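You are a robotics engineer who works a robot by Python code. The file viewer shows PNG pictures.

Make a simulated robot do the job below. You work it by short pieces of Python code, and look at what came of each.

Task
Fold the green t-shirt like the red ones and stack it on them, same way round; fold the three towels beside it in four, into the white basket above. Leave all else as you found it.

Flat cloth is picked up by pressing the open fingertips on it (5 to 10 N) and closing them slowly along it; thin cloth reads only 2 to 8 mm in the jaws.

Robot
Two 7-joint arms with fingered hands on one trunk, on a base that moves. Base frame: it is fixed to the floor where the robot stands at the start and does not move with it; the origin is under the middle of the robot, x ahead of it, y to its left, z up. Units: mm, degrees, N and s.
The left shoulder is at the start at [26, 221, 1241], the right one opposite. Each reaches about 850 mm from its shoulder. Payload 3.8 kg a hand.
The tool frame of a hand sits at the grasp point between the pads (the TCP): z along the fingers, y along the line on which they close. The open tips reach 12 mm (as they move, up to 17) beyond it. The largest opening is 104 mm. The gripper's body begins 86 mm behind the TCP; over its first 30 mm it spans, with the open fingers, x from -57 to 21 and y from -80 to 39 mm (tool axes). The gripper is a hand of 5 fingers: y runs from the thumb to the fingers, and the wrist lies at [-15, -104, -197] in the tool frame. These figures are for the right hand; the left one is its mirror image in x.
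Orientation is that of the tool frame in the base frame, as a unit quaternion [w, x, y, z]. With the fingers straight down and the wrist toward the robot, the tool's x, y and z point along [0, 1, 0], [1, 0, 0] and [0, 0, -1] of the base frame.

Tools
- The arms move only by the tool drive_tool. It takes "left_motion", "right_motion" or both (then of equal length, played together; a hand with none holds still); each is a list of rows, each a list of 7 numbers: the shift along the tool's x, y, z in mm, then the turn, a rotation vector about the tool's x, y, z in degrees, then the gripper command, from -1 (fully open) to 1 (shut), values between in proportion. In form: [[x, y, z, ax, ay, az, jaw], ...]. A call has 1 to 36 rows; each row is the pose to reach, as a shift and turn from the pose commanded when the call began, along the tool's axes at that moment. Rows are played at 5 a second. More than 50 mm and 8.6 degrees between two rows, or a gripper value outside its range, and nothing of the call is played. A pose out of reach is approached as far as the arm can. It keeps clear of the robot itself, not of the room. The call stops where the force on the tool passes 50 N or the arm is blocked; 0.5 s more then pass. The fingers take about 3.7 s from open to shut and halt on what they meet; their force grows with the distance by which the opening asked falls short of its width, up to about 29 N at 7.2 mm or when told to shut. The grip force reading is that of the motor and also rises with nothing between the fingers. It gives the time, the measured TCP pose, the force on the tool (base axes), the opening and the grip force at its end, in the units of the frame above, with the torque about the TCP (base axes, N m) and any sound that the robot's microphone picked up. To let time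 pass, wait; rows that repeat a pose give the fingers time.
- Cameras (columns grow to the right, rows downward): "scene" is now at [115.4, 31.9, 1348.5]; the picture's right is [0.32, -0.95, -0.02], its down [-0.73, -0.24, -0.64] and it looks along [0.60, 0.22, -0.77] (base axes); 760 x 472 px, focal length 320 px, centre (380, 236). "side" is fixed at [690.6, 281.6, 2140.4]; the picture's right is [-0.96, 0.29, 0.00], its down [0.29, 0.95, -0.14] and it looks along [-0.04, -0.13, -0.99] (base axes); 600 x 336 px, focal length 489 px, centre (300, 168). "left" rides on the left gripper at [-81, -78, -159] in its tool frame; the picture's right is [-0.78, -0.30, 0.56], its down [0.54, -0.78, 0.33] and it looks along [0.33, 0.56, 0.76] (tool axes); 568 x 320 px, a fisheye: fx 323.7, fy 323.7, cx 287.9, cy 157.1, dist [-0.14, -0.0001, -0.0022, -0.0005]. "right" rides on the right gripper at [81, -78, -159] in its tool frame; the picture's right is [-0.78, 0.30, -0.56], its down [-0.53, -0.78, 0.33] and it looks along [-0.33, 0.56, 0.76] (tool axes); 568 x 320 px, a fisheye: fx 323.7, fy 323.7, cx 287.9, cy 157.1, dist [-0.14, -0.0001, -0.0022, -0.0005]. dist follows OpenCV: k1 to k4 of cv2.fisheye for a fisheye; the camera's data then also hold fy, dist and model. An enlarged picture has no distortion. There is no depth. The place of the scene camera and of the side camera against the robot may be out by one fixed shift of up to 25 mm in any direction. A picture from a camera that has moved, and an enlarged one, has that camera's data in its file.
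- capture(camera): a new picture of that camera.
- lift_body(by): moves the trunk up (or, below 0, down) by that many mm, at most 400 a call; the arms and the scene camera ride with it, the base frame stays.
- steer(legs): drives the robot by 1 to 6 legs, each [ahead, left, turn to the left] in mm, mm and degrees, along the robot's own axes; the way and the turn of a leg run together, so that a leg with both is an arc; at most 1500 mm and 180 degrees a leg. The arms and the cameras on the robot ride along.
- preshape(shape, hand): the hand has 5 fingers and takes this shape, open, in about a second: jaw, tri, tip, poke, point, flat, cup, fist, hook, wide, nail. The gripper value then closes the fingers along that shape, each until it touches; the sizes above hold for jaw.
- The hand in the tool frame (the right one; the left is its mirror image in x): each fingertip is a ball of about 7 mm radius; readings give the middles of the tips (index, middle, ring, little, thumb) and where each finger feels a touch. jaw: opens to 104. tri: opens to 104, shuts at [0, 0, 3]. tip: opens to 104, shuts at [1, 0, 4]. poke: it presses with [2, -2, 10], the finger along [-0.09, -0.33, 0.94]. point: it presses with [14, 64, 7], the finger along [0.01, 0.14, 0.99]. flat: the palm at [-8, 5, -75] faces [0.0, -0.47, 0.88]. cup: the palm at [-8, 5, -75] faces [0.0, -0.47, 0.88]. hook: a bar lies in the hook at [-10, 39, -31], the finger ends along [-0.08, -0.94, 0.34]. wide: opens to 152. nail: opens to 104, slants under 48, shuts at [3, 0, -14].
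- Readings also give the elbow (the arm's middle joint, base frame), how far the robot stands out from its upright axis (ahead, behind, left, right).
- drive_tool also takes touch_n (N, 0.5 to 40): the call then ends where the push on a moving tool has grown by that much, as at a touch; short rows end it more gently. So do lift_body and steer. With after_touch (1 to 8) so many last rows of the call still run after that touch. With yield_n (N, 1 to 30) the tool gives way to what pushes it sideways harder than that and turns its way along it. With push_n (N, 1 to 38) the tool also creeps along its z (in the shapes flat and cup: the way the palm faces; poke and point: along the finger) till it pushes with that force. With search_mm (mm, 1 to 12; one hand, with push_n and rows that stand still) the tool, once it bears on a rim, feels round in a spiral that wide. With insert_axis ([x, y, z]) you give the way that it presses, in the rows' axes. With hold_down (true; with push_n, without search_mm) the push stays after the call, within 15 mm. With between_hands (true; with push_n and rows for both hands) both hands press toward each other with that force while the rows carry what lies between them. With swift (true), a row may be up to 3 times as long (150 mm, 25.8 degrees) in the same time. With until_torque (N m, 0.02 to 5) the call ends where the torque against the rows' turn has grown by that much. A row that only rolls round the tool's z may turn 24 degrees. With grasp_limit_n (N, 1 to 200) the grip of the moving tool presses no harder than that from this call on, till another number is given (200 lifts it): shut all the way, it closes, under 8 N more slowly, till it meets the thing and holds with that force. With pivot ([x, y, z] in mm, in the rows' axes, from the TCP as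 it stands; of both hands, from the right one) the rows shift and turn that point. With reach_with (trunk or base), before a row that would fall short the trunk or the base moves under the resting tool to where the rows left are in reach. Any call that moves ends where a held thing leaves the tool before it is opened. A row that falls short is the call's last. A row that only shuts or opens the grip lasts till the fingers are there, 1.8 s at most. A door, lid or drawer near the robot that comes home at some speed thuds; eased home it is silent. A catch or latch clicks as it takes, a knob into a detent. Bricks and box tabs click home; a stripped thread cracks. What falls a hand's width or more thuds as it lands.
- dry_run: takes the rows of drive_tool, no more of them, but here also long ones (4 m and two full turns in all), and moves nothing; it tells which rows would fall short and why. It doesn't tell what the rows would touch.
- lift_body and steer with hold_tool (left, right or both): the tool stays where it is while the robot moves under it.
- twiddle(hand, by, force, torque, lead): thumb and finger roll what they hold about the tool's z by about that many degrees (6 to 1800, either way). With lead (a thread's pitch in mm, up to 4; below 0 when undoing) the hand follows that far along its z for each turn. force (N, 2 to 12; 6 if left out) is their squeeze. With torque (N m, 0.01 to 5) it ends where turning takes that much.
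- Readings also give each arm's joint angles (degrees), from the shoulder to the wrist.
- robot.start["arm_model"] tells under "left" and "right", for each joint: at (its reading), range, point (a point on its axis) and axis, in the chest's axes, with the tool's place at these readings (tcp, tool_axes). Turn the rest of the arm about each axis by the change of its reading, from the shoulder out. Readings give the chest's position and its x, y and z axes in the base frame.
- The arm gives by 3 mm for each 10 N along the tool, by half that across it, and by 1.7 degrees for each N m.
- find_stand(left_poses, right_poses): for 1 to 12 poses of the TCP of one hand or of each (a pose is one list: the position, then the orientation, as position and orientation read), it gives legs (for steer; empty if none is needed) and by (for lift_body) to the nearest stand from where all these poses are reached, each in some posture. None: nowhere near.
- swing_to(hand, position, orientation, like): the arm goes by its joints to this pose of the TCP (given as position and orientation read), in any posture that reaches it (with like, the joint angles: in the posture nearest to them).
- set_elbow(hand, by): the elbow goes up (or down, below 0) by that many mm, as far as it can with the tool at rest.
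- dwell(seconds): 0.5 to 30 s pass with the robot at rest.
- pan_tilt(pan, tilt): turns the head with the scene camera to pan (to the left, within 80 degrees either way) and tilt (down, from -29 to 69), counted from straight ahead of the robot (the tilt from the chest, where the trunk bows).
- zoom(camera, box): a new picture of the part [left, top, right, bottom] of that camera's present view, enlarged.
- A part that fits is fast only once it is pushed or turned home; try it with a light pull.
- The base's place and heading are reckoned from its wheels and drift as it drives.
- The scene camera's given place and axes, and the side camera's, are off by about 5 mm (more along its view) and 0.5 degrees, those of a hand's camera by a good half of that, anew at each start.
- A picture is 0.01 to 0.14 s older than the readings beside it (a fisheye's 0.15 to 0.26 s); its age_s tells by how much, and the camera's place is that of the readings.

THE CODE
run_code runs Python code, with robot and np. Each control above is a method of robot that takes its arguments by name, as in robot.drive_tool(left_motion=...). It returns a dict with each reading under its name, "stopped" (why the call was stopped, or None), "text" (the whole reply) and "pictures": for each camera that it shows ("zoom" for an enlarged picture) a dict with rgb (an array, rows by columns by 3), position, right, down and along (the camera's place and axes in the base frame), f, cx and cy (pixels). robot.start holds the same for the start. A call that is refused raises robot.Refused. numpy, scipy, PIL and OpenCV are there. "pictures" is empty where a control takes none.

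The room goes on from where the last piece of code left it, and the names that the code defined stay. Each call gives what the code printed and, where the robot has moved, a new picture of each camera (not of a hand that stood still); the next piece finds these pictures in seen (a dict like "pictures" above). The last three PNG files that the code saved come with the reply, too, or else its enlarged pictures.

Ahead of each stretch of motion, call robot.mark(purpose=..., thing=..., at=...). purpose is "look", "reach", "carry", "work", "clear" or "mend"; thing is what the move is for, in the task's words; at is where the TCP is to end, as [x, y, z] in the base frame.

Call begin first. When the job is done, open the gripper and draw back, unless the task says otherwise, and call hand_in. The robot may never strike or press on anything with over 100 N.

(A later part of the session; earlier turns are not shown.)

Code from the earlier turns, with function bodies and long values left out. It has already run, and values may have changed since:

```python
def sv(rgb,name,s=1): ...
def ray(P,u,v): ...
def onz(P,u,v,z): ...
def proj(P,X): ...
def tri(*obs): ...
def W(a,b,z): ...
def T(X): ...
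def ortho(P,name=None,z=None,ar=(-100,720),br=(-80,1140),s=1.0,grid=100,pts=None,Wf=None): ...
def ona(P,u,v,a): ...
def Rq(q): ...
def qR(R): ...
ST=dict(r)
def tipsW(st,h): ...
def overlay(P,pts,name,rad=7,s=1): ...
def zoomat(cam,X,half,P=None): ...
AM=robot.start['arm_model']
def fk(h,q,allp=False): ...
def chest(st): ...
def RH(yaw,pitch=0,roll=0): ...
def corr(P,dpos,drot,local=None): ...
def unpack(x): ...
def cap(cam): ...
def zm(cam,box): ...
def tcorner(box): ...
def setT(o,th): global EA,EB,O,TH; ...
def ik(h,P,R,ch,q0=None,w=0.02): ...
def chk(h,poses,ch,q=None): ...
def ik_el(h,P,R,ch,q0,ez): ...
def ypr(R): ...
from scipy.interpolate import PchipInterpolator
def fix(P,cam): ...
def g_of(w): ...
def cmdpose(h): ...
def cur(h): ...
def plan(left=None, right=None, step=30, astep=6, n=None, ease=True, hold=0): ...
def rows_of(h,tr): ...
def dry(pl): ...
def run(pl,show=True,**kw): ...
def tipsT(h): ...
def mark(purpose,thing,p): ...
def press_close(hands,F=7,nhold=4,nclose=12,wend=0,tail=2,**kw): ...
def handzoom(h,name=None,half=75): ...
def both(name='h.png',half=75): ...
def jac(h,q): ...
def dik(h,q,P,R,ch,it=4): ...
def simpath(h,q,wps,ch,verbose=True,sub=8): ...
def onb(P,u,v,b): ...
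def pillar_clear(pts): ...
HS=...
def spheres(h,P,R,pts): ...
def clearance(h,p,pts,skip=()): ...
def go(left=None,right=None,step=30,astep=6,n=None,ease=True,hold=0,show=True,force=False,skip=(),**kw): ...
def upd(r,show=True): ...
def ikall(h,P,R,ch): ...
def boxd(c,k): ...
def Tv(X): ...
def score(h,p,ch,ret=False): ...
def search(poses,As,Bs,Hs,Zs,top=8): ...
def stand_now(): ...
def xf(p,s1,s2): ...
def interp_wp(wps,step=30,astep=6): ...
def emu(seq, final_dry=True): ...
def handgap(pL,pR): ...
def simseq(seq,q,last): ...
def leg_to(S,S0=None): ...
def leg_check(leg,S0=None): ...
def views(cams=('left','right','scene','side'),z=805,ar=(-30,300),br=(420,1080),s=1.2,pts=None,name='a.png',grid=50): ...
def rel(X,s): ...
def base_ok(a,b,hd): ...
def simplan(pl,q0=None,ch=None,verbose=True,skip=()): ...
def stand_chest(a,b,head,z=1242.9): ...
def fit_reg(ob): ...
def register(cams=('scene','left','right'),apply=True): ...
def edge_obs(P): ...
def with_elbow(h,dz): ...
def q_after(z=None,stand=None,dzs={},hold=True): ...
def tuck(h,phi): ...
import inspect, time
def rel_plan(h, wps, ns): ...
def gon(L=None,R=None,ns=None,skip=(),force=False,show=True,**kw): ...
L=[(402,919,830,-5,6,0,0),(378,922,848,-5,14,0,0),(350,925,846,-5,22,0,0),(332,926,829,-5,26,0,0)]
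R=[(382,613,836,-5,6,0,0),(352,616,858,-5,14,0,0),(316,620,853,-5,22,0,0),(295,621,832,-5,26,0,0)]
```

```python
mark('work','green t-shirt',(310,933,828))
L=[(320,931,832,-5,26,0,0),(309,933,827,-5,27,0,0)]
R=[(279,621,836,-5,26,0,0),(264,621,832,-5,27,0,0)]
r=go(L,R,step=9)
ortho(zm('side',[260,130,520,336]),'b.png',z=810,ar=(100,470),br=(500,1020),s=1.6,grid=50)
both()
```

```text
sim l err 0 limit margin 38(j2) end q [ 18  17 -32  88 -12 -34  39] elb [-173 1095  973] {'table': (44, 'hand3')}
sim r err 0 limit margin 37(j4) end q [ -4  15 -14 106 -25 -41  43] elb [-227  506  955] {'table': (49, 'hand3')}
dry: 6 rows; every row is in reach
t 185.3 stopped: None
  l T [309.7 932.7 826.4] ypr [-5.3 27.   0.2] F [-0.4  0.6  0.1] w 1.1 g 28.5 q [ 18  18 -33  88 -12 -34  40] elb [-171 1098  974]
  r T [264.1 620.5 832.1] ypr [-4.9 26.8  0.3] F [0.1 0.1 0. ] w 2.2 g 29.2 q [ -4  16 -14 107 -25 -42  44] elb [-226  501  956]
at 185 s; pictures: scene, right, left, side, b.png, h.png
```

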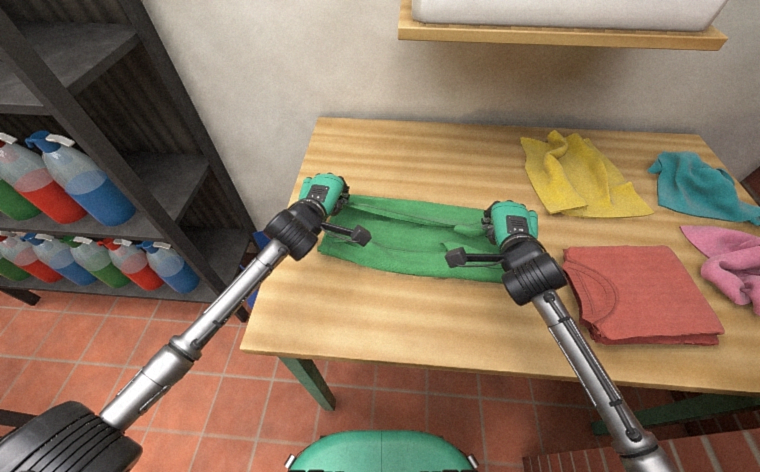

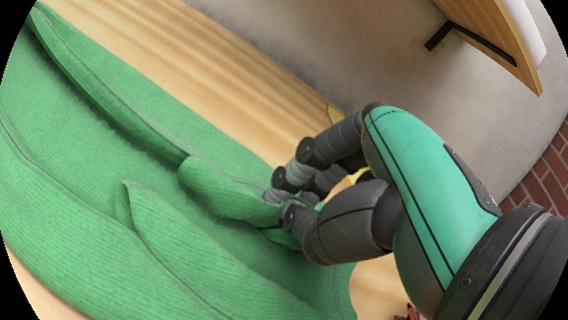

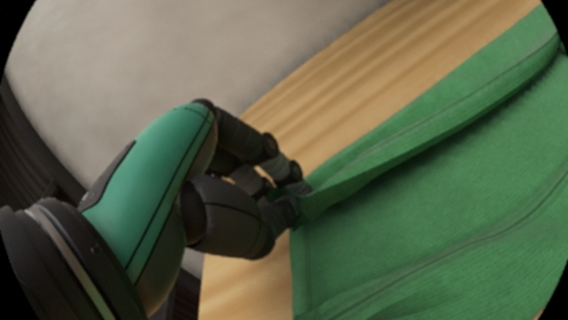

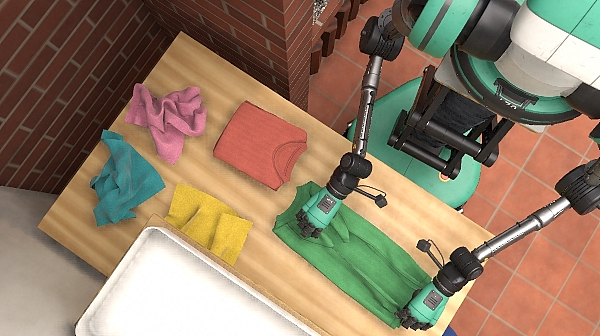

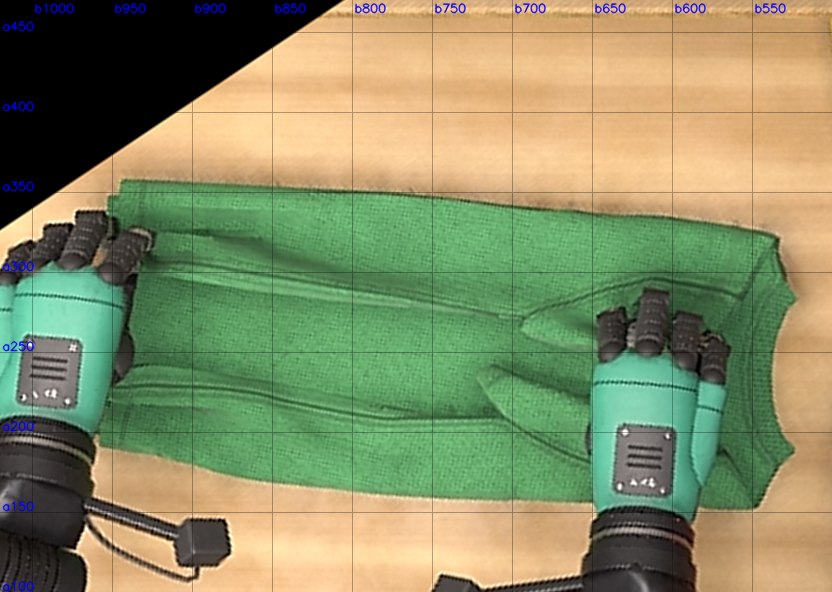

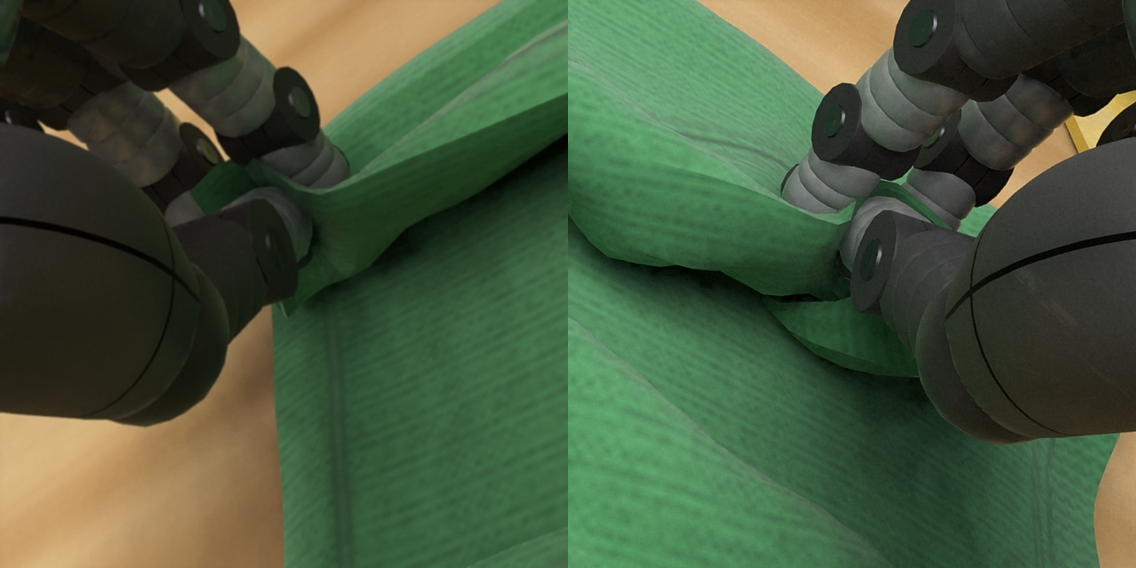

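```python
mark('clear','green t-shirt',(270,935,895))
L=[(304,933,832,-5,27,0,32),(288,934,842,-5,24,0,34),(272,936,868,-8,16,0,36),(258,940,900,-16,8,0,36)]
R=[(260,621,838,-5,27,0,32),(247,622,850,-5,24,0,34),(240,628,876,-2,16,0,36),(244,650,908,6,8,0,36)]
r=gon(L,R,[7,2,2,2])
ortho(zm('side',[260,130,520,336]),'b.png',z=810,ar=(100,470),br=(500,1020),s=1.6,grid=50)
sv(zm('scene',[290,150,570,324])['rgb'],'a.png',1.3)
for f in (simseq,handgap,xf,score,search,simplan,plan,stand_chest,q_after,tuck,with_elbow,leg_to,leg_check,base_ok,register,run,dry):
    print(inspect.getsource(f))
```

```text
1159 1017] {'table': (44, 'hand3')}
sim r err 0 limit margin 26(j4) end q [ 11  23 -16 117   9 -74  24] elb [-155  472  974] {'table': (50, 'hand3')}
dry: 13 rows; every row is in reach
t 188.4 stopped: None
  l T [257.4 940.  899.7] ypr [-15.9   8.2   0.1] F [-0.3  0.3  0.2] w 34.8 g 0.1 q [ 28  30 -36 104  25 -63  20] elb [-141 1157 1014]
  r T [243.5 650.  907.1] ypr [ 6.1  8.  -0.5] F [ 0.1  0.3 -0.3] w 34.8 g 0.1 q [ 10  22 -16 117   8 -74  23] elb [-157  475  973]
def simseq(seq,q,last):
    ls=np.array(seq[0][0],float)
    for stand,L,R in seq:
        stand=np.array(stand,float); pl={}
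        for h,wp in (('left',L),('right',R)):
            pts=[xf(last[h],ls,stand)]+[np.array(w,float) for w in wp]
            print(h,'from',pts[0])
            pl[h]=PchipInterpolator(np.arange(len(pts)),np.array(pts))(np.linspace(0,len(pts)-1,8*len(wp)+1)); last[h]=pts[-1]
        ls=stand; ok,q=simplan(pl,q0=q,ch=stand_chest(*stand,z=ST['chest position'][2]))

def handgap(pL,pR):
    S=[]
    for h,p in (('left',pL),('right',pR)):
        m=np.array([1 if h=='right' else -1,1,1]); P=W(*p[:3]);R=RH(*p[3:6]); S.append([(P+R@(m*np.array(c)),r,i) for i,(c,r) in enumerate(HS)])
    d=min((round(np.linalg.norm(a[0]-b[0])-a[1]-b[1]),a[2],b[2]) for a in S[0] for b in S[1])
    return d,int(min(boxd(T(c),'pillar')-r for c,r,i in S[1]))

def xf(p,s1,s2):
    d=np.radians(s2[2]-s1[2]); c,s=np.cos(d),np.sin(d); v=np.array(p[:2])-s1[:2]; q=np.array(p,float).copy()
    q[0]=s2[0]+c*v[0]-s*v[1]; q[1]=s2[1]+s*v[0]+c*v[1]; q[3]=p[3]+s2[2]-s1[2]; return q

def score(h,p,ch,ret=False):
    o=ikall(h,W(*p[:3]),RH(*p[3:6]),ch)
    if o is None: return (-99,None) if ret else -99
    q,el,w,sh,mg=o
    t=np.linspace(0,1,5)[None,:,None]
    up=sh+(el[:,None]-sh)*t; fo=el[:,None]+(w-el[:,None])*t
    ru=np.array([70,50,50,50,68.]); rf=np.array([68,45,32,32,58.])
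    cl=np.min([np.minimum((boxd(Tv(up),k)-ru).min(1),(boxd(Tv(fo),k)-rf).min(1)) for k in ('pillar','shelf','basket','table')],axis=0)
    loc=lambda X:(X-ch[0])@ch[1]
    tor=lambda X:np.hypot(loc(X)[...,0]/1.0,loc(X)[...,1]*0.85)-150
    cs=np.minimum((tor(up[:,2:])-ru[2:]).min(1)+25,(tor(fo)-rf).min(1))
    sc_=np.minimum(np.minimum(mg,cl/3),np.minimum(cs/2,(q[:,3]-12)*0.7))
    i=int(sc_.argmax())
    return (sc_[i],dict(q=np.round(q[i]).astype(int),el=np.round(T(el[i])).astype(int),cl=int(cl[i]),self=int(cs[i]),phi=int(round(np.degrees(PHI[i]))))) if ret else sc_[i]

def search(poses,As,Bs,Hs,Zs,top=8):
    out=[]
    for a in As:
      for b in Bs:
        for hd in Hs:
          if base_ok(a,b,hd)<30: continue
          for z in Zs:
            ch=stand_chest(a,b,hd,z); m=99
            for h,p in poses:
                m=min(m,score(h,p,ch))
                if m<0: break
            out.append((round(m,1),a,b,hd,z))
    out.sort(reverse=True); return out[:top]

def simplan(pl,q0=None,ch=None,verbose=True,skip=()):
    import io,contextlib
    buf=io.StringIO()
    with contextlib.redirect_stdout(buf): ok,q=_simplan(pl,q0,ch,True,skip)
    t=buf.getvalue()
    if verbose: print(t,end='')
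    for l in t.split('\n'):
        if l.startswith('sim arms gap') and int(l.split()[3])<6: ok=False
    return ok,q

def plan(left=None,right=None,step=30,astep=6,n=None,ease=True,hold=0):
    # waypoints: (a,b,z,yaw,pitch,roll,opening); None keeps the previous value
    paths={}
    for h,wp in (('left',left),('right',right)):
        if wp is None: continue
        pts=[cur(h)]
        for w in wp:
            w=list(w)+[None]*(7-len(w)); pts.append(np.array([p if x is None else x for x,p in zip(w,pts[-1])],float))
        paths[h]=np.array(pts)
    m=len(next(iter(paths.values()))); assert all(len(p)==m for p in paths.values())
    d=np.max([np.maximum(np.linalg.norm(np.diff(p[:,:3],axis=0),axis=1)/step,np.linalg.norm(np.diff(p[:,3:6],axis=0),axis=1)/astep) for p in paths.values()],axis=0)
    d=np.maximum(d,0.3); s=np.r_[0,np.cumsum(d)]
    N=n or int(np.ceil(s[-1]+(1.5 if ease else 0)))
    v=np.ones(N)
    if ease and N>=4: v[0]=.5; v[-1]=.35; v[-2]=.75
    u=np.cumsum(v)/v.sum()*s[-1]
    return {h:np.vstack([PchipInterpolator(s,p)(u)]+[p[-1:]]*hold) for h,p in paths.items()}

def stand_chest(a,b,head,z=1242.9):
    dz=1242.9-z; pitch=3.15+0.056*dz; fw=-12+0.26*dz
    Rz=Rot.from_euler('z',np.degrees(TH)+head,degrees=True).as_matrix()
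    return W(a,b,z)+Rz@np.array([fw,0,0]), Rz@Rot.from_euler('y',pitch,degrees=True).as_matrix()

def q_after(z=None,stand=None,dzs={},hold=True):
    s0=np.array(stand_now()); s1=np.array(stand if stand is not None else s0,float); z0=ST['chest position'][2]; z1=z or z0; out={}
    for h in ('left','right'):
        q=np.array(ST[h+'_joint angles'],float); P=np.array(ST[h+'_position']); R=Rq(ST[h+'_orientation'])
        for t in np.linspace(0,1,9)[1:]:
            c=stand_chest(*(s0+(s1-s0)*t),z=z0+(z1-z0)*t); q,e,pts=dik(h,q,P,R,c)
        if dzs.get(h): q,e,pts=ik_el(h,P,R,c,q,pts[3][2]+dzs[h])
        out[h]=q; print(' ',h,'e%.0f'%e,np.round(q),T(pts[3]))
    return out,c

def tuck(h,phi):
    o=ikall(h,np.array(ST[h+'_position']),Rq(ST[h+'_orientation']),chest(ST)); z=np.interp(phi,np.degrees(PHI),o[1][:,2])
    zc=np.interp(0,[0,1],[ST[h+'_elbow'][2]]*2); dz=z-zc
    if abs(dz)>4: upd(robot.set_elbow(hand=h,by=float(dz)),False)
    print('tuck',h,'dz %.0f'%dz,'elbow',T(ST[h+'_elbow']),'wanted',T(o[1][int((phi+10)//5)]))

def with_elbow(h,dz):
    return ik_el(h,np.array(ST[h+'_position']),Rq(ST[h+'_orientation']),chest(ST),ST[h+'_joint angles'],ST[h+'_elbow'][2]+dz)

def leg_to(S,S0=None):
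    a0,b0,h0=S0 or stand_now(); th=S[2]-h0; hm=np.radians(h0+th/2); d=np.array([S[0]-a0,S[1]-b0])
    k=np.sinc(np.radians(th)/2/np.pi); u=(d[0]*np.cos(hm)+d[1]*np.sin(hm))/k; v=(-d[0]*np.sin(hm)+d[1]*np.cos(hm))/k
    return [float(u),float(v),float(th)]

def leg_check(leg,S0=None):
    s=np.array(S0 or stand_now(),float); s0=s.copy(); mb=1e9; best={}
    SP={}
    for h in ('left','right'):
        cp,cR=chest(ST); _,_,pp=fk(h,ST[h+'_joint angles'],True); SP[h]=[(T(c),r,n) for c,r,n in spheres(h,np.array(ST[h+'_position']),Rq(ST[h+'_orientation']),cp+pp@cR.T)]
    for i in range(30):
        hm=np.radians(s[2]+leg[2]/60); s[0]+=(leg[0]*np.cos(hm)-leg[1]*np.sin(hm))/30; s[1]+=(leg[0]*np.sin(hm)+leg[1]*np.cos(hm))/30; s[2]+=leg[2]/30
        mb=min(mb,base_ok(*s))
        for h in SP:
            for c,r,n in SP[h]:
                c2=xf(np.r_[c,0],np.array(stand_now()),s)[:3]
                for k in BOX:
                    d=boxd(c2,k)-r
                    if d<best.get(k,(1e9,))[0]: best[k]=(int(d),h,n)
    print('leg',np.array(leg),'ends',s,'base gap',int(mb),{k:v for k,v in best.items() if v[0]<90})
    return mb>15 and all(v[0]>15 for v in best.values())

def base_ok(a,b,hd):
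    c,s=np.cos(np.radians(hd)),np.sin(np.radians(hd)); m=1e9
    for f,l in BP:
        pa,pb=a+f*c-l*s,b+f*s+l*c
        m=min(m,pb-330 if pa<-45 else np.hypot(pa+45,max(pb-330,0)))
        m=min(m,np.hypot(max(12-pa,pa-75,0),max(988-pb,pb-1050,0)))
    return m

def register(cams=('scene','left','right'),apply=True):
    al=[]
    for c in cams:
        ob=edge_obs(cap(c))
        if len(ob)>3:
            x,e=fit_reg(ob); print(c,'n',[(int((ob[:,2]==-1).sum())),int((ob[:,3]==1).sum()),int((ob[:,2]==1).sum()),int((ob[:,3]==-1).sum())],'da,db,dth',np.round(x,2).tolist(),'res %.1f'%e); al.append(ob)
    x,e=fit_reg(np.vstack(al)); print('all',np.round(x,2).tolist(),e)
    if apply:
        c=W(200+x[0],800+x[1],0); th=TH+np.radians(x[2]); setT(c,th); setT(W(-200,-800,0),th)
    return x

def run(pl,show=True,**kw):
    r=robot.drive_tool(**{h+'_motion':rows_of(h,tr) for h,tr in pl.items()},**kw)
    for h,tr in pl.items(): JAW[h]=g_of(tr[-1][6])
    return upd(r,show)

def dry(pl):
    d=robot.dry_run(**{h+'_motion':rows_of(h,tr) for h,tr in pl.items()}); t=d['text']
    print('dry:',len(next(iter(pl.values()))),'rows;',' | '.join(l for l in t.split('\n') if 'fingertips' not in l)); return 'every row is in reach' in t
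at 188 s; pictures: scene, right, left, side, b.png, a.png
```

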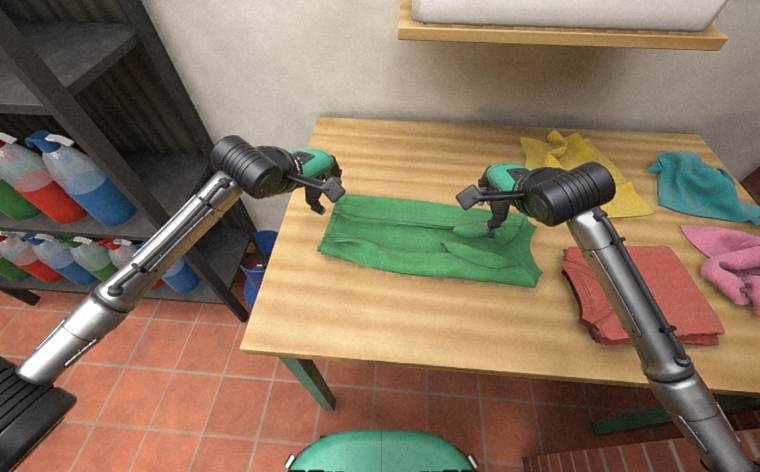

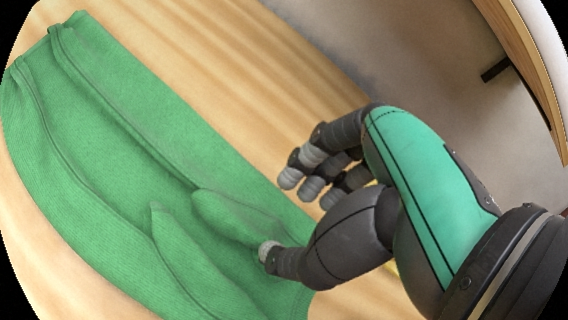

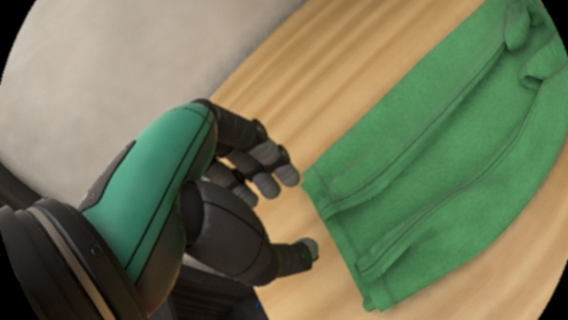

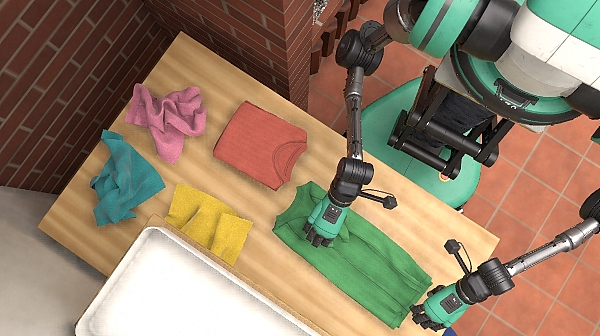

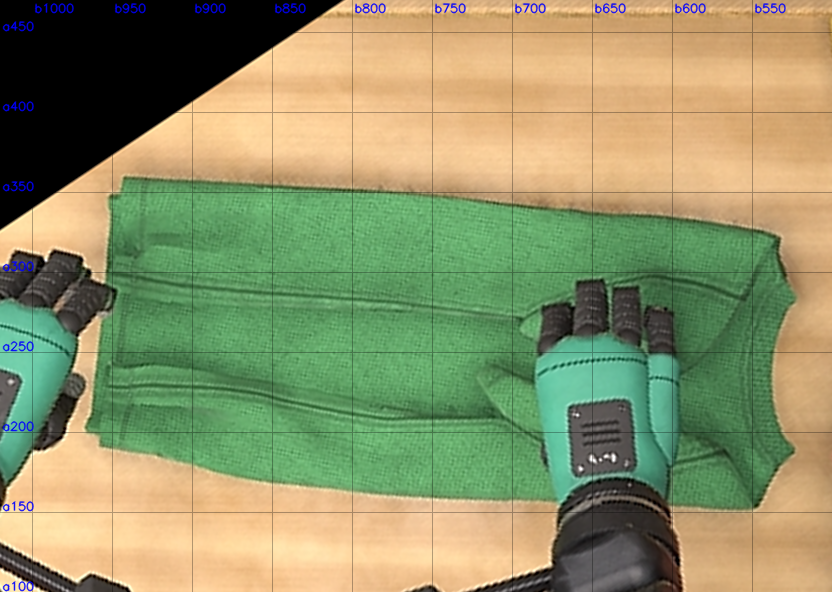

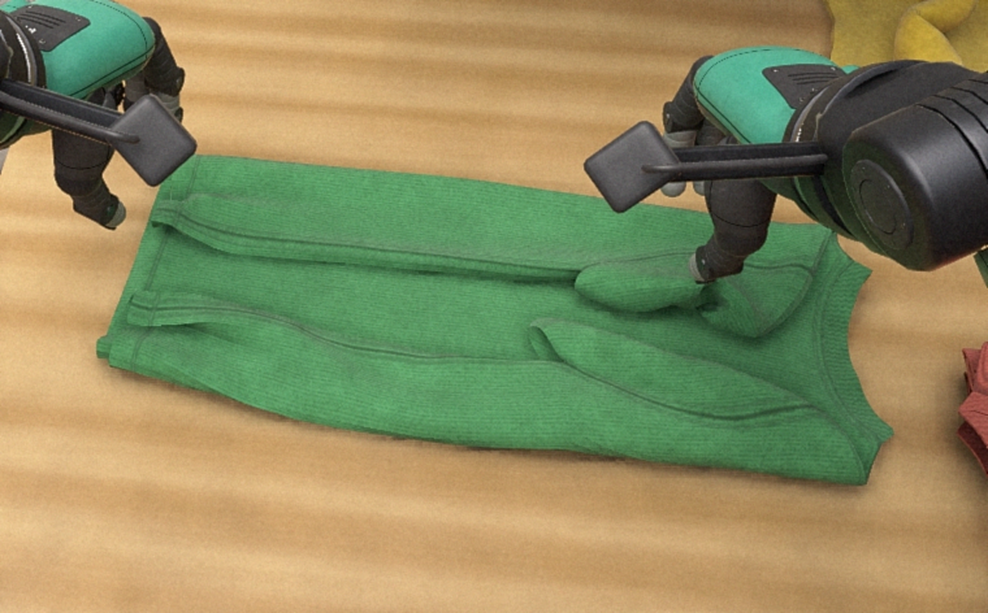

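```python
print(ST['text'])
print(HS)
for yl,yr in ((-70,60),(-75,65),(-60,50),(-85,75)):
    print(yl,yr,handgap((218,945,815,yl,1.5,0),(330,935,815,yr,1.5,0)),handgap((183,555,845,yl,-10,0),(295,545,845,yr,20,0)))
s=stand_now()
for z in (1243,1190,1143):
    ch=stand_chest(*s,z=z)
    print(z)
    for h,p in (('left',(218,945,812,-70,1.5,0)),('right',(330,935,812,60,1.5,0)),('left',(200,750,960,-70,0,0)),('right',(312,740,960,60,10,0)),('left',(183,555,845,-70,-10,0)),('right',(295,545,845,60,20,0))):
        print('  ',h,p,score(h,p,ch,True))
```

```text
clock: 188.4
left_position: [445.5, 536.5, 899.7]
left_orientation: [0.038, 0.54, 0.838, 0.061]
left_force: [-0.4, 0.0, 0.2]
left_moment: [-0.01, -0.04, -0.02]
left_width: 34.8
left_grasp_force: 0.1
left_shape: jaw
left_fingertips: [[-5.8, 24.7, 3.6], [11.1, 24.7, 3.9], [28.3, 25.9, -0.3], [42.5, 27.0, -11.9], [-0.6, -24.8, 3.9]]
left_joint angles: [28.4, 30.1, -35.5, 104.0, 25.0, -62.8, 20.2]
left_elbow: [0.9, 444.2, 1013.9]
right_position: [622.4, 306.3, 907.1]
right_orientation: [0.03, 0.37, 0.926, 0.063]
right_force: [-0.1, 0.3, -0.3]
right_moment: [-0.01, -0.04, -0.05]
right_width: 34.8
right_grasp_force: 0.1
right_shape: jaw
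right_fingertips: [[6.2, 25.3, 4.3], [-10.8, 24.4, 3.8], [-28.2, 25.8, 1.2], [-42.9, 27.3, -12.9], [-0.2, -25.1, 3.0]]
right_joint angles: [10.3, 22.5, -16.0, 116.7, 7.8, -73.7, 23.0]
right_elbow: [430.0, -85.9, 972.9]
trunk travel left (down, up): [-314.0, 142.0]
robot x, y, heading: [136.0, 84.0, 44.8]
stands out: [600.0, 360.0, 430.0, 400.0]
chest position: [128.3, 72.6, 1242.2]
chest axes: [[0.7062, 0.7058, -0.0558], [-0.7069, 0.7073, -0.0001], [0.0394, 0.0395, 0.9984]]
head pan, tilt: [0.1, 50.0]
[((-17, 30, -60), 38), ((-17, -5, -100), 42), ((-15, -45, -125), 42), ((0, -55, -70), 20), ((85, -85, -168), 23), ((-45, -104, -197), 42), ((15, -104, -197), 42), ((50, -80, -162), 14)]
-70 60 ((12, 0, 3), 569) ((5, 0, 3), 226)
-75 65 ((17, 0, 3), 568) ((12, 0, 3), 229)
-60 50 ((2, 0, 3), 565) ((-7, 0, 3), 212)
-85 75 ((29, 0, 3), 570) ((25, 1, 1), 234)
1243
   left (218, 945, 812, -70, 1.5, 0) (np.float64(47.56492086061523), {'q': array([ 35,  31, -41,  80,  73, -64, -54]), 'el': array([-114, 1164, 1033]), 'cl': 148, 'self': 99, 'phi': 50})
   right (330, 935, 812, 60, 1.5, 0) (np.float64(6.113332188369614), {'q': array([ 58, -17, -21,  21,  35, -47, -45]), 'el': array([   9,  689, 1106]), 'cl': 107, 'self': 46, 'phi': 10})
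   left (200, 750, 960, -70, 0, 0) (np.float64(47.13519608730279), {'q': array([ 81,  24, -88,  91,  84, -50,  -9]), 'el': array([   3, 1131, 1182]), 'cl': 186, 'self': 113, 'phi': 85})
   right (312, 740, 960, 60, 10, 0) (np.float64(35.21633543162338), {'q': array([ 37,  14, -14,  86,  51, -78, -38]), 'el': array([ -39,  526, 1020]), 'cl': 105, 'self': 80, 'phi': 20})
   left (183, 555, 845, -70, -10, 0) (np.float64(-4.883899794633706), {'q': array([ 69, -28, -90,  30,  77, -51, -17]), 'el': array([ -27,  873, 1140]), 'cl': 193, 'self': 19, 'phi': 75})
   right (295, 545, 845, 60, 20, 0) (np.float64(31.76503083335003), {'q': array([ 25,  18,  15,  69,  66, -81, -78]), 'el': array([-90, 489, 996]), 'cl': 95, 'self': 79, 'phi': 10})
1190
   left (218, 945, 812, -70, 1.5, 0) (np.float64(49.49896637316821), {'q': array([ 45,  40, -49,  91,  79, -63, -45]), 'el': array([ -99, 1203, 1013]), 'cl': 148, 'self': 116, 'phi': 60})
   right (330, 935, 812, 60, 1.5, 0) (np.float64(25.509755079742046), {'q': array([ 68,   3, -71,  48,  69, -46, -18]), 'el': array([  49,  612, 1058]), 'cl': 107, 'self': 79, 'phi': 65})
   left (200, 750, 960, -70, 0, 0) (np.float64(47.45957827305568), {'q': array([ 83,  25, -79,  97,  82, -60,  -6]), 'el': array([  14, 1137, 1127]), 'cl': 186, 'self': 115, 'phi': 80})
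   right (312, 740, 960, 60, 10, 0) (np.float64(34.503555267253155), {'q': array([ 45,  22, -21,  92,  59, -80, -28]), 'el': array([-12, 492, 990]), 'cl': 103, 'self': 98, 'phi': 30})
   left (183, 555, 845, -70, -10, 0) (np.float64(2.254921801295204), {'q': array([ 77, -21, -89,  48,  75, -57,  -6]), 'el': array([  11,  907, 1102]), 'cl': 193, 'self': 38, 'phi': 80})
   right (295, 545, 845, 60, 20, 0) (np.float64(29.252398659490623), {'q': array([ 26,  19,  16,  81,  66, -86, -69]), 'el': array([-87, 482, 938]), 'cl': 88, 'self': 82, 'phi': 10})
1143
   left (218, 945, 812, -70, 1.5, 0) (np.float64(45.597132615765446), {'q': array([ 49,  43, -46,  98,  80, -67, -39]), 'el': array([ -89, 1217,  976]), 'cl': 148, 'self': 122, 'phi': 60})
   right (330, 935, 812, 60, 1.5, 0) (np.float64(32.68349732106229), {'q': array([ 85,  10, -92,  60,  84, -42,  -6]), 'el': array([  85,  581, 1069]), 'cl': 107, 'self': 95, 'phi': 90})
   left (200, 750, 960, -70, 0, 0) (np.float64(44.44967989848381), {'q': array([ 84,  24, -70, 100,  80, -69,  -3]), 'el': array([  28, 1135, 1076]), 'cl': 186, 'self': 114, 'phi': 75})
   right (312, 740, 960, 60, 10, 0) (np.float64(31.706700909810014), {'q': array([ 53,  27, -23,  96,  63, -82, -21]), 'el': array([ 12, 474, 965]), 'cl': 95, 'self': 109, 'phi': 35})
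   left (183, 555, 845, -70, -10, 0) (np.float64(5.1208096262819005), {'q': array([ 88, -18, -92,  57,  80, -59,   1]), 'el': array([  37,  923, 1086]), 'cl': 193, 'self': 47, 'phi': 90})
   right (295, 545, 845, 60, 20, 0) (np.float64(19.840959526445733), {'q': array([ 27,  25,  14,  89,  72, -87, -61]), 'el': array([-83, 458, 897]), 'cl': 59, 'self': 92, 'phi': 15})
at 188 s; pictures: none, as the robot has not moved
```

```python
print(AM['left']['range'])
PA=[('right',(332,935,812,68,1.5,0)),('left',(183,555,845,-78,-5,0)),('left',(216,945,812,-78,1.5,0)),('right',(297,545,845,68,15,0))]
PB=[('left',(332,935,812,-78,1.5,0)),('left',(297,545,845,-78,-5,0)),('right',(216,945,812,68,1.5,0)),('right',(183,555,845,68,15,0))]
t0=time.time()
for P in (PA,PB):
    print(search(P,(-275,-255),(680,720,760,800),(-15,-5,5,15),(1143,1190,1243)),time.time()-t0)
```

```text
[[-66.0, 170.0], [-23.0, 147.0], [-147.0, 147.0], [2.0, 144.0], [-164.0, 164.0], [-115.0, 115.0], [-172.0, 172.0]]
[(np.float64(17.1), -255, 680, 15, 1190), (np.float64(16.2), -255, 800, -5, 1143), (np.float64(15.4), -275, 760, 5, 1143), (np.float64(15.3), -255, 760, 5, 1190), (np.float64(13.6), -255, 760, 5, 1143), (np.float64(11.1), -275, 720, 5, 1143), (np.float64(10.6), -255, 720, 5, 1143), (np.float64(9.7), -255, 720, 15, 1190)] 0.08895254135131836
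[(np.float64(15.7), -255, 760, -5, 1143), (np.float64(15.3), -255, 720, -5, 1143), (np.float64(14.6), -275, 800, -15, 1143), (np.float64(13.1), -275, 720, -5, 1143), (np.float64(12.3), -255, 720, -5, 1190), (np.float64(12.3), -275, 760, -5, 1143), (np.float64(11.5), -275, 800, -15, 1190), (np.float64(11.3), -275, 680, 5, 1143)] 0.18191957473754883
at 188 s; pictures: none, as the robot has not moved
```

```python
def pl_from(starts,wps,step=30,astep=6):
    paths={h:np.array([starts[h]]+list(wps[h]),float) for h in wps}
    d=np.max([np.maximum(np.linalg.norm(np.diff(p[:,:3],axis=0),axis=1)/step,np.linalg.norm(np.diff(p[:,3:6],axis=0),axis=1)/astep) for p in paths.values()],axis=0)
    d=np.maximum(d,0.3); s=np.r_[0,np.cumsum(d)]; N=int(np.ceil(s[-1]))+1
    u=np.linspace(0,s[-1],N)
    return {h:PchipInterpolator(s,p)(u) for h,p in paths.items()}
def ride(q,poses,z0,z1,stand,hold=False):
    out={};pe={}
    for h in poses:
        qq=np.array(q[h],float)
        for t in np.linspace(0,1,7)[1:]:
            p=np.array(poses[h],float); 
            if not hold: p[2]+=(z1-z0)*t
            c=stand_chest(*stand,z=z0+(z1-z0)*t); qq,e,pts=dik(h,qq,W(*p[:3]),RH(*p[3:6]),c)
        out[h]=qq; pe[h]=p; print('  ride',h,'e%.0f'%e,np.round(qq).astype(int),np.round(T(pts[3])).astype(int))
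    return out,pe,c
s=stand_now()
L1=[(225,950,925,-50,3,0,36),(214,947,925,-78,1.5,0,36)]
R1=[(315,790,935,40,4,0,36),(332,935,925,68,1.5,0,36)]
pl=plan(L1,R1,32,7); ok,q=simplan(pl); print(ok,len(pl['left']))
q,pe,c=ride(q,{'left':L1[-1],'right':R1[-1]},1242,1147,s)
wps={'left':[(214,947,812,-78,1.5,0,0),(210,900,880,-78,0,2,0),(198,760,965,-78,-3,6,0),(187,620,905,-78,-8,10,0),(183,555,845,-78,-12,10,0)],
     'right':[(332,935,812,68,1.5,0,0),(328,888,880,68,4,0,0),(316,748,965,68,10,0,0),(305,608,905,68,16,0,0),(301,543,845,68,20,0,0)]}
pl=pl_from(pe,wps); ok,q2=simplan(pl,q0=q,ch=c); print(ok)
```

```text
sim l err 0 limit margin 36(j6) end q [ 44  35 -39  89  80 -78 -51] elb [ -95 1181 1067] {}
sim r err 0 limit margin 14(j2) end q [ 62  -9 -35  41  48 -65 -38] elb [  24  656 1112] {'shelf': (45, 'hand5'), 'basket': (59, 'hand5')}
sim arms gap 26 ('hand0', 'hand3', 11)
True 12
  ride left e0 [ 45  38 -37  96  79 -78 -48] [ -86 1196  962]
  ride right e0 [ 61  -5 -36  55  45 -69 -33] [ 37 641 982]
sim l err 0 limit margin 3(j2) end q [ 81 -19 -84  60  62 -65  -5] elb [  27  916 1062] {'table': (37, 'hand0'), 'red': (27, 'hand0')}
sim r err 0 limit margin 17(j2) end q [ 32  31   6  79  81 -87 -68] elb [-65 434 925] {'pillar': (40, 'upper'), 'shelf': (57, 'hand5'), 'table': (37, 'hand0'), 'red': (41, 'hand3')}
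sim arms gap 26 ('hand0', 'hand3', 0)
True
at 188 s; pictures: none, as the robot has not moved
```

```python
mark('reach','green t-shirt',(214,948,830))
L1=[(225,950,925,-50,3,0,36),(214,948,925,-78,1.5,0,36)]
R1=[(315,790,935,40,4,0,36),(331,937,925,68,1.5,0,36)]
r=go(L1,R1,32,7)
r=upd(robot.lift_body(by=-90))
print(ST['chest position'],ST['stands out'],stand_now())
both()
views(('left','right'),z=812,ar=(150,400),br=(800,1020),s=2.6,name='a.png')
print(tipsT('left'),tipsT('right'))
```

```text
sim l err 0 limit margin 36(j6) end q [ 44  35 -39  88  80 -78 -52] elb [ -95 1182 1067] {}
sim r err 0 limit margin 14(j2) end q [ 62  -9 -35  41  48 -64 -38] elb [  24  656 1112] {'shelf': (46, 'hand5'), 'basket': (61, 'hand5')}
sim arms gap 25 ('hand0', 'hand3', 11)
dry: 12 rows; every row is in reach
t 191.4 stopped: None
  l T [215.  947.9 925.7] ypr [-78.    1.8  -0.2] F [0.1 0.2 0.2] w 34.8 g 0.1 q [ 44  34 -38  88  80 -79 -52] elb [ -95 1179 1065]
  r T [331.8 937.1 927.2] ypr [67.9  1.9  0. ] F [0.  0.  0.1] w 34.8 g 0.0 q [ 64  -6 -44  41  57 -62 -36] elb [  32  645 1121]
t 193.1 stopped: None
  l T [214.6 948.9 837.4] ypr [-77.9   1.7  -0.1] F [-0.3  0.5  0.5] w 34.8 g 0.1 q [ 43  34 -32  96  77 -82 -49] elb [ -89 1182  954]
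  r T [332.2 937.  838.8] ypr [67.9  2.   0.1] F [ 0.2 -0.1 -0.1] w 34.8 g 0.1 q [ 60  -6 -33  55  43 -70 -33] elb [ 35 644 986]
[145.8, 90.1, 1150.7] [680.0, 360.0, 450.0, 330.0] (np.float64(-271.2827930125529), np.float64(794.9494068596954), np.float64(4.509203010951111))
[[214.1 923.4 834.6]
 [230.6 926.9 834.2]
 [247.7 929.5 838.4]
 [261.8 931.7 850. ]
 [208.9 972.8 832.7]] [[336.  962.9 835.4]
 [351.5 955.6 835.8]
 [368.1 950.3 838.4]
 [382.1 945.7 852.5]
 [323.  913.8 834.9]]
at 193 s; pictures: scene, right, left, side, h.png, a.png
```

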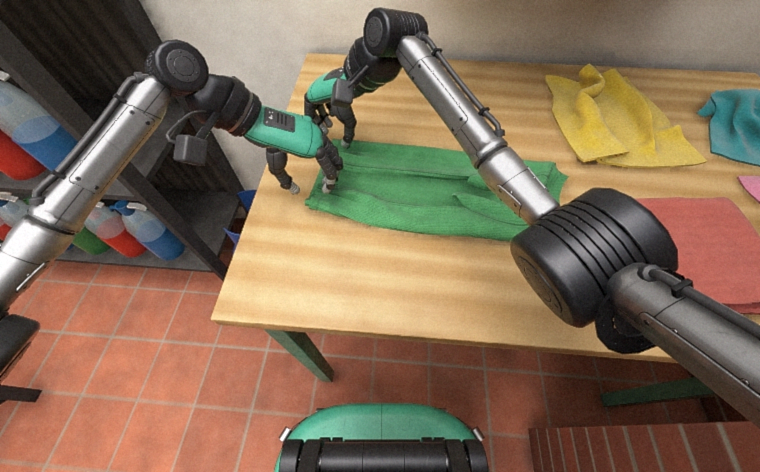

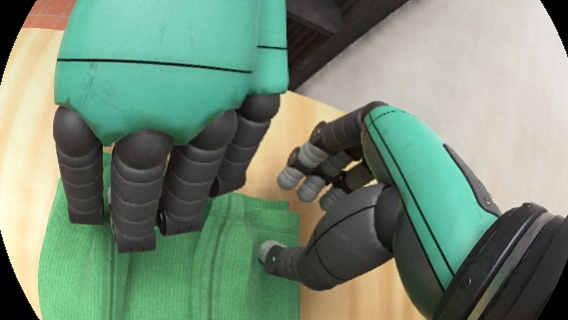

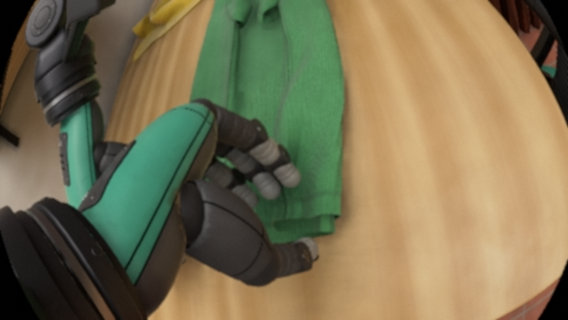

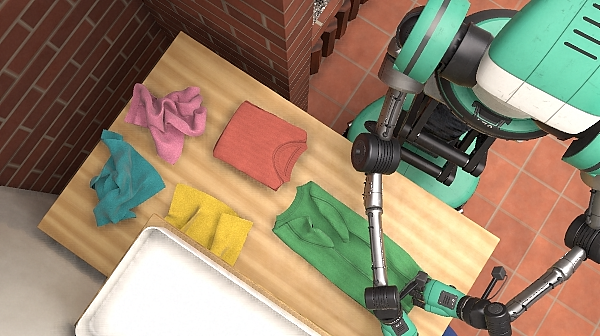

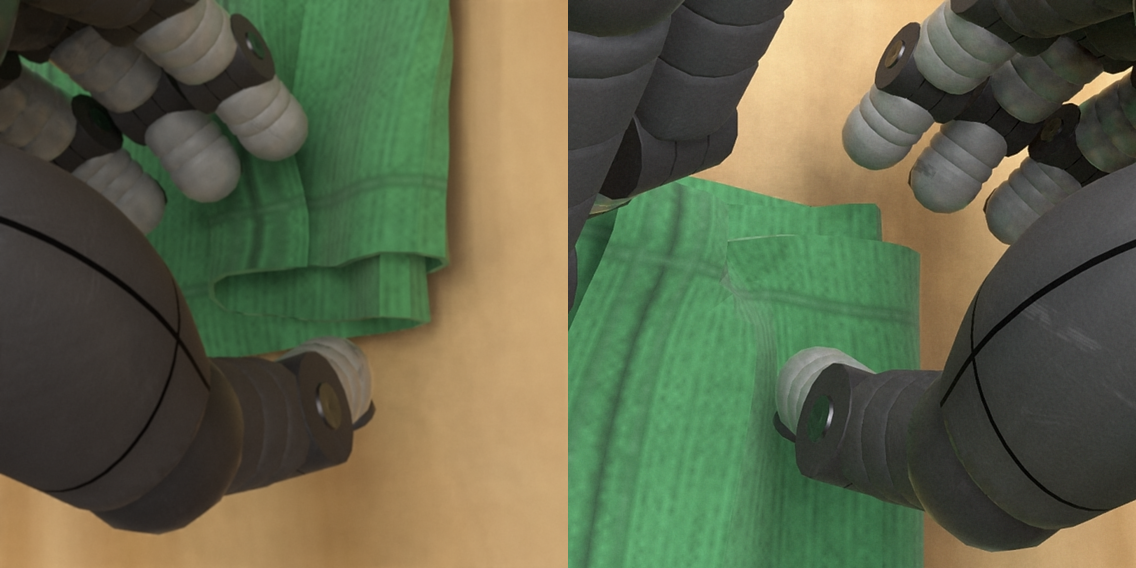

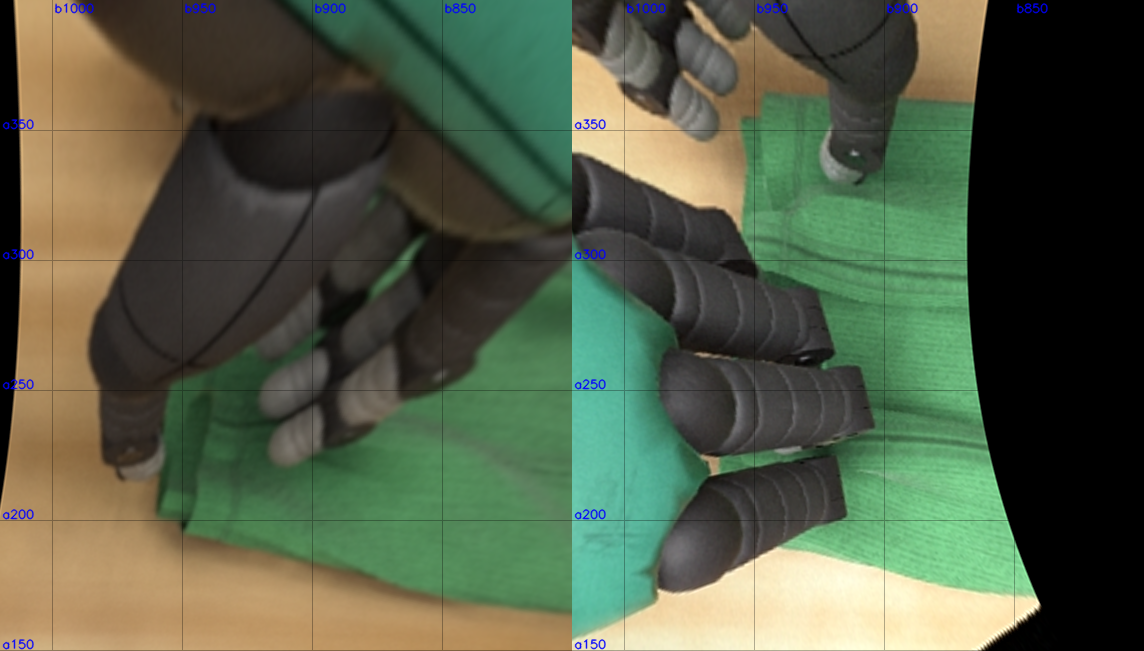

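```python
mark('reach','green t-shirt',(215,945,818))
go([(215,945,818,-78,1.5,0,36)],[(330,939,820,68,1.5,0,36)],n=2,show=False)
mark('work','green t-shirt',(215,945,811))
r=press_close(['left','right'],F=6,nhold=4,nclose=8,tail=1)
both()
ortho(zm('side',[260,130,520,336]),'b.png',z=810,ar=(100,470),br=(500,1020),s=1.6,grid=50)
```

```text
sim l err 0 limit margin 33(j6) end q [ 42  34 -33  94  75 -80 -51] elb [ -92 1178  949] {'table': (40, 'hand0')}
sim r err 0 limit margin 15(j2) end q [ 59  -7 -34  53  43 -68 -34] elb [ 32 648 983] {'table': (42, 'hand0')}
sim arms gap 21 ('hand0', 'hand3', 1)
dry: 2 rows; every row is in reach
t 199.8 stopped: None
  l T [214.7 943.8 813.8] ypr [-78.    1.6  -0. ] F [-0.5  0.   5.7] w 5.4 g 29.3 q [ 41  34 -33  94  75 -80 -51] elb [ -93 1177  948]
  r T [328.6 939.7 815.3] ypr [67.9  1.6 -0.1] F [-1.8 -0.1  5.7] w 4.1 g 29.3 q [ 60  -6 -37  53  46 -66 -33] elb [ 34 642 985]
   ['right_touch: [-, [-9.3, 11.1, 12.6], -, -, -]']
at 201 s; pictures: scene, right, left, side, h.png, b.png
```

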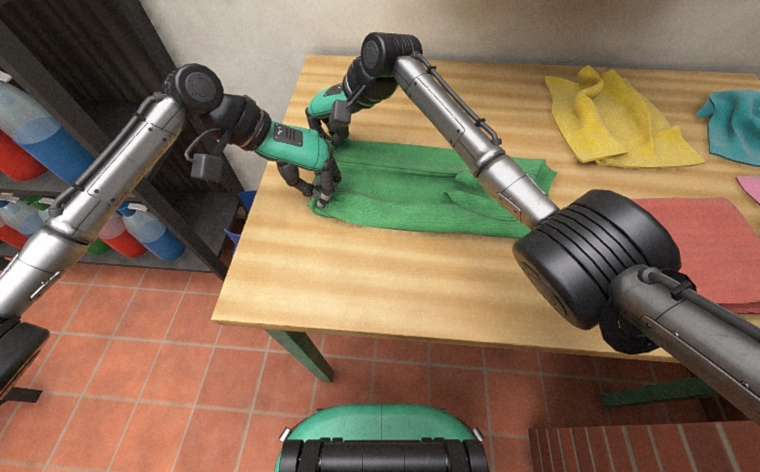

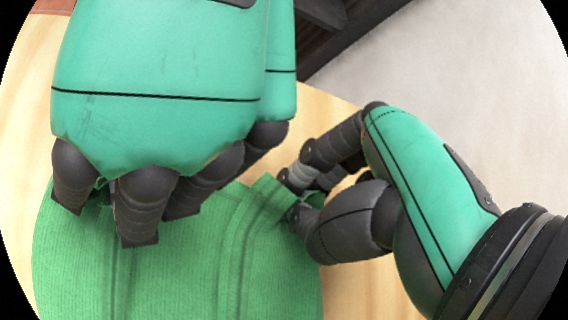

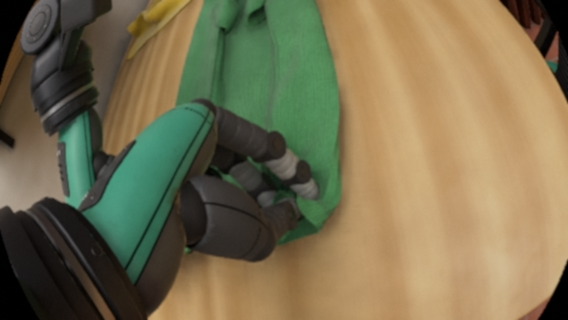

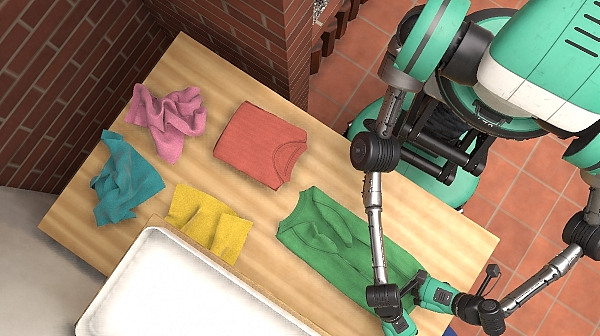

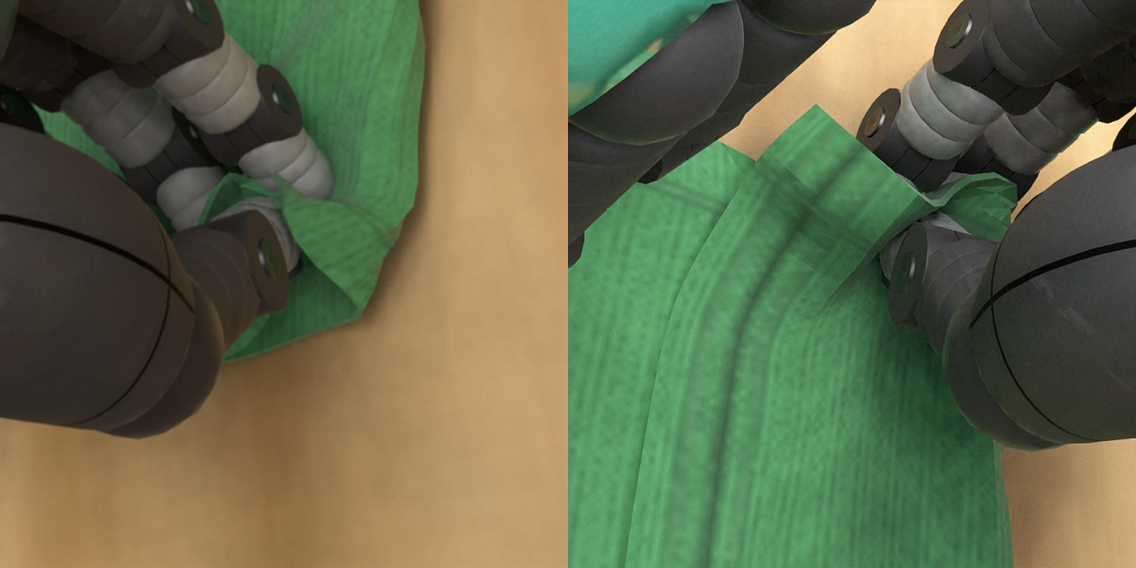

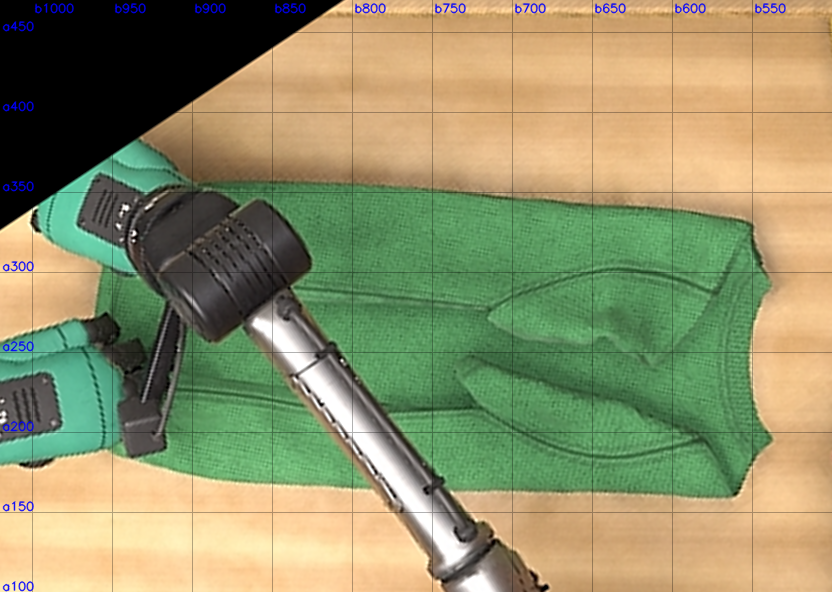

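```python
mark('work','green t-shirt',(213,922,850))
r=go([(213,925,848,-78,0,1,0)],[(328,918,850,68,3,0,0)],step=14)
both()
sv(zm('scene',[255,100,415,250])['rgb'],'a.png',1.3)
```

```text
sim l err 0 limit margin 32(j6) end q [ 45  32 -35  98  73 -83 -45] elb [ -80 1172  956] {'table': (39, 'hand0')}
sim r err 0 limit margin 17(j2) end q [ 59  -1 -36  62  47 -71 -31] elb [ 35 620 980] {'table': (41, 'hand0')}
sim arms gap 20 ('hand0', 'hand3', 0)
dry: 5 rows; every row is in reach
t 203.0 stopped: None
  l T [212.7 926.1 847.2] ypr [-78.   -0.3   0.8] F [-0.1  0.5  0.2] w 1.4 g 29.4 q [ 45  32 -35  98  73 -83 -44] elb [ -79 1173  955]
  r T [328.8 916.8 849.3] ypr [67.8  2.5  0.2] F [-0.5  0.3 -0.2] w 2.2 g 29.0 q [ 60   0 -39  62  50 -70 -29] elb [ 40 612 985]
at 203 s; pictures: scene, right, left, side, h.png, a.png
```

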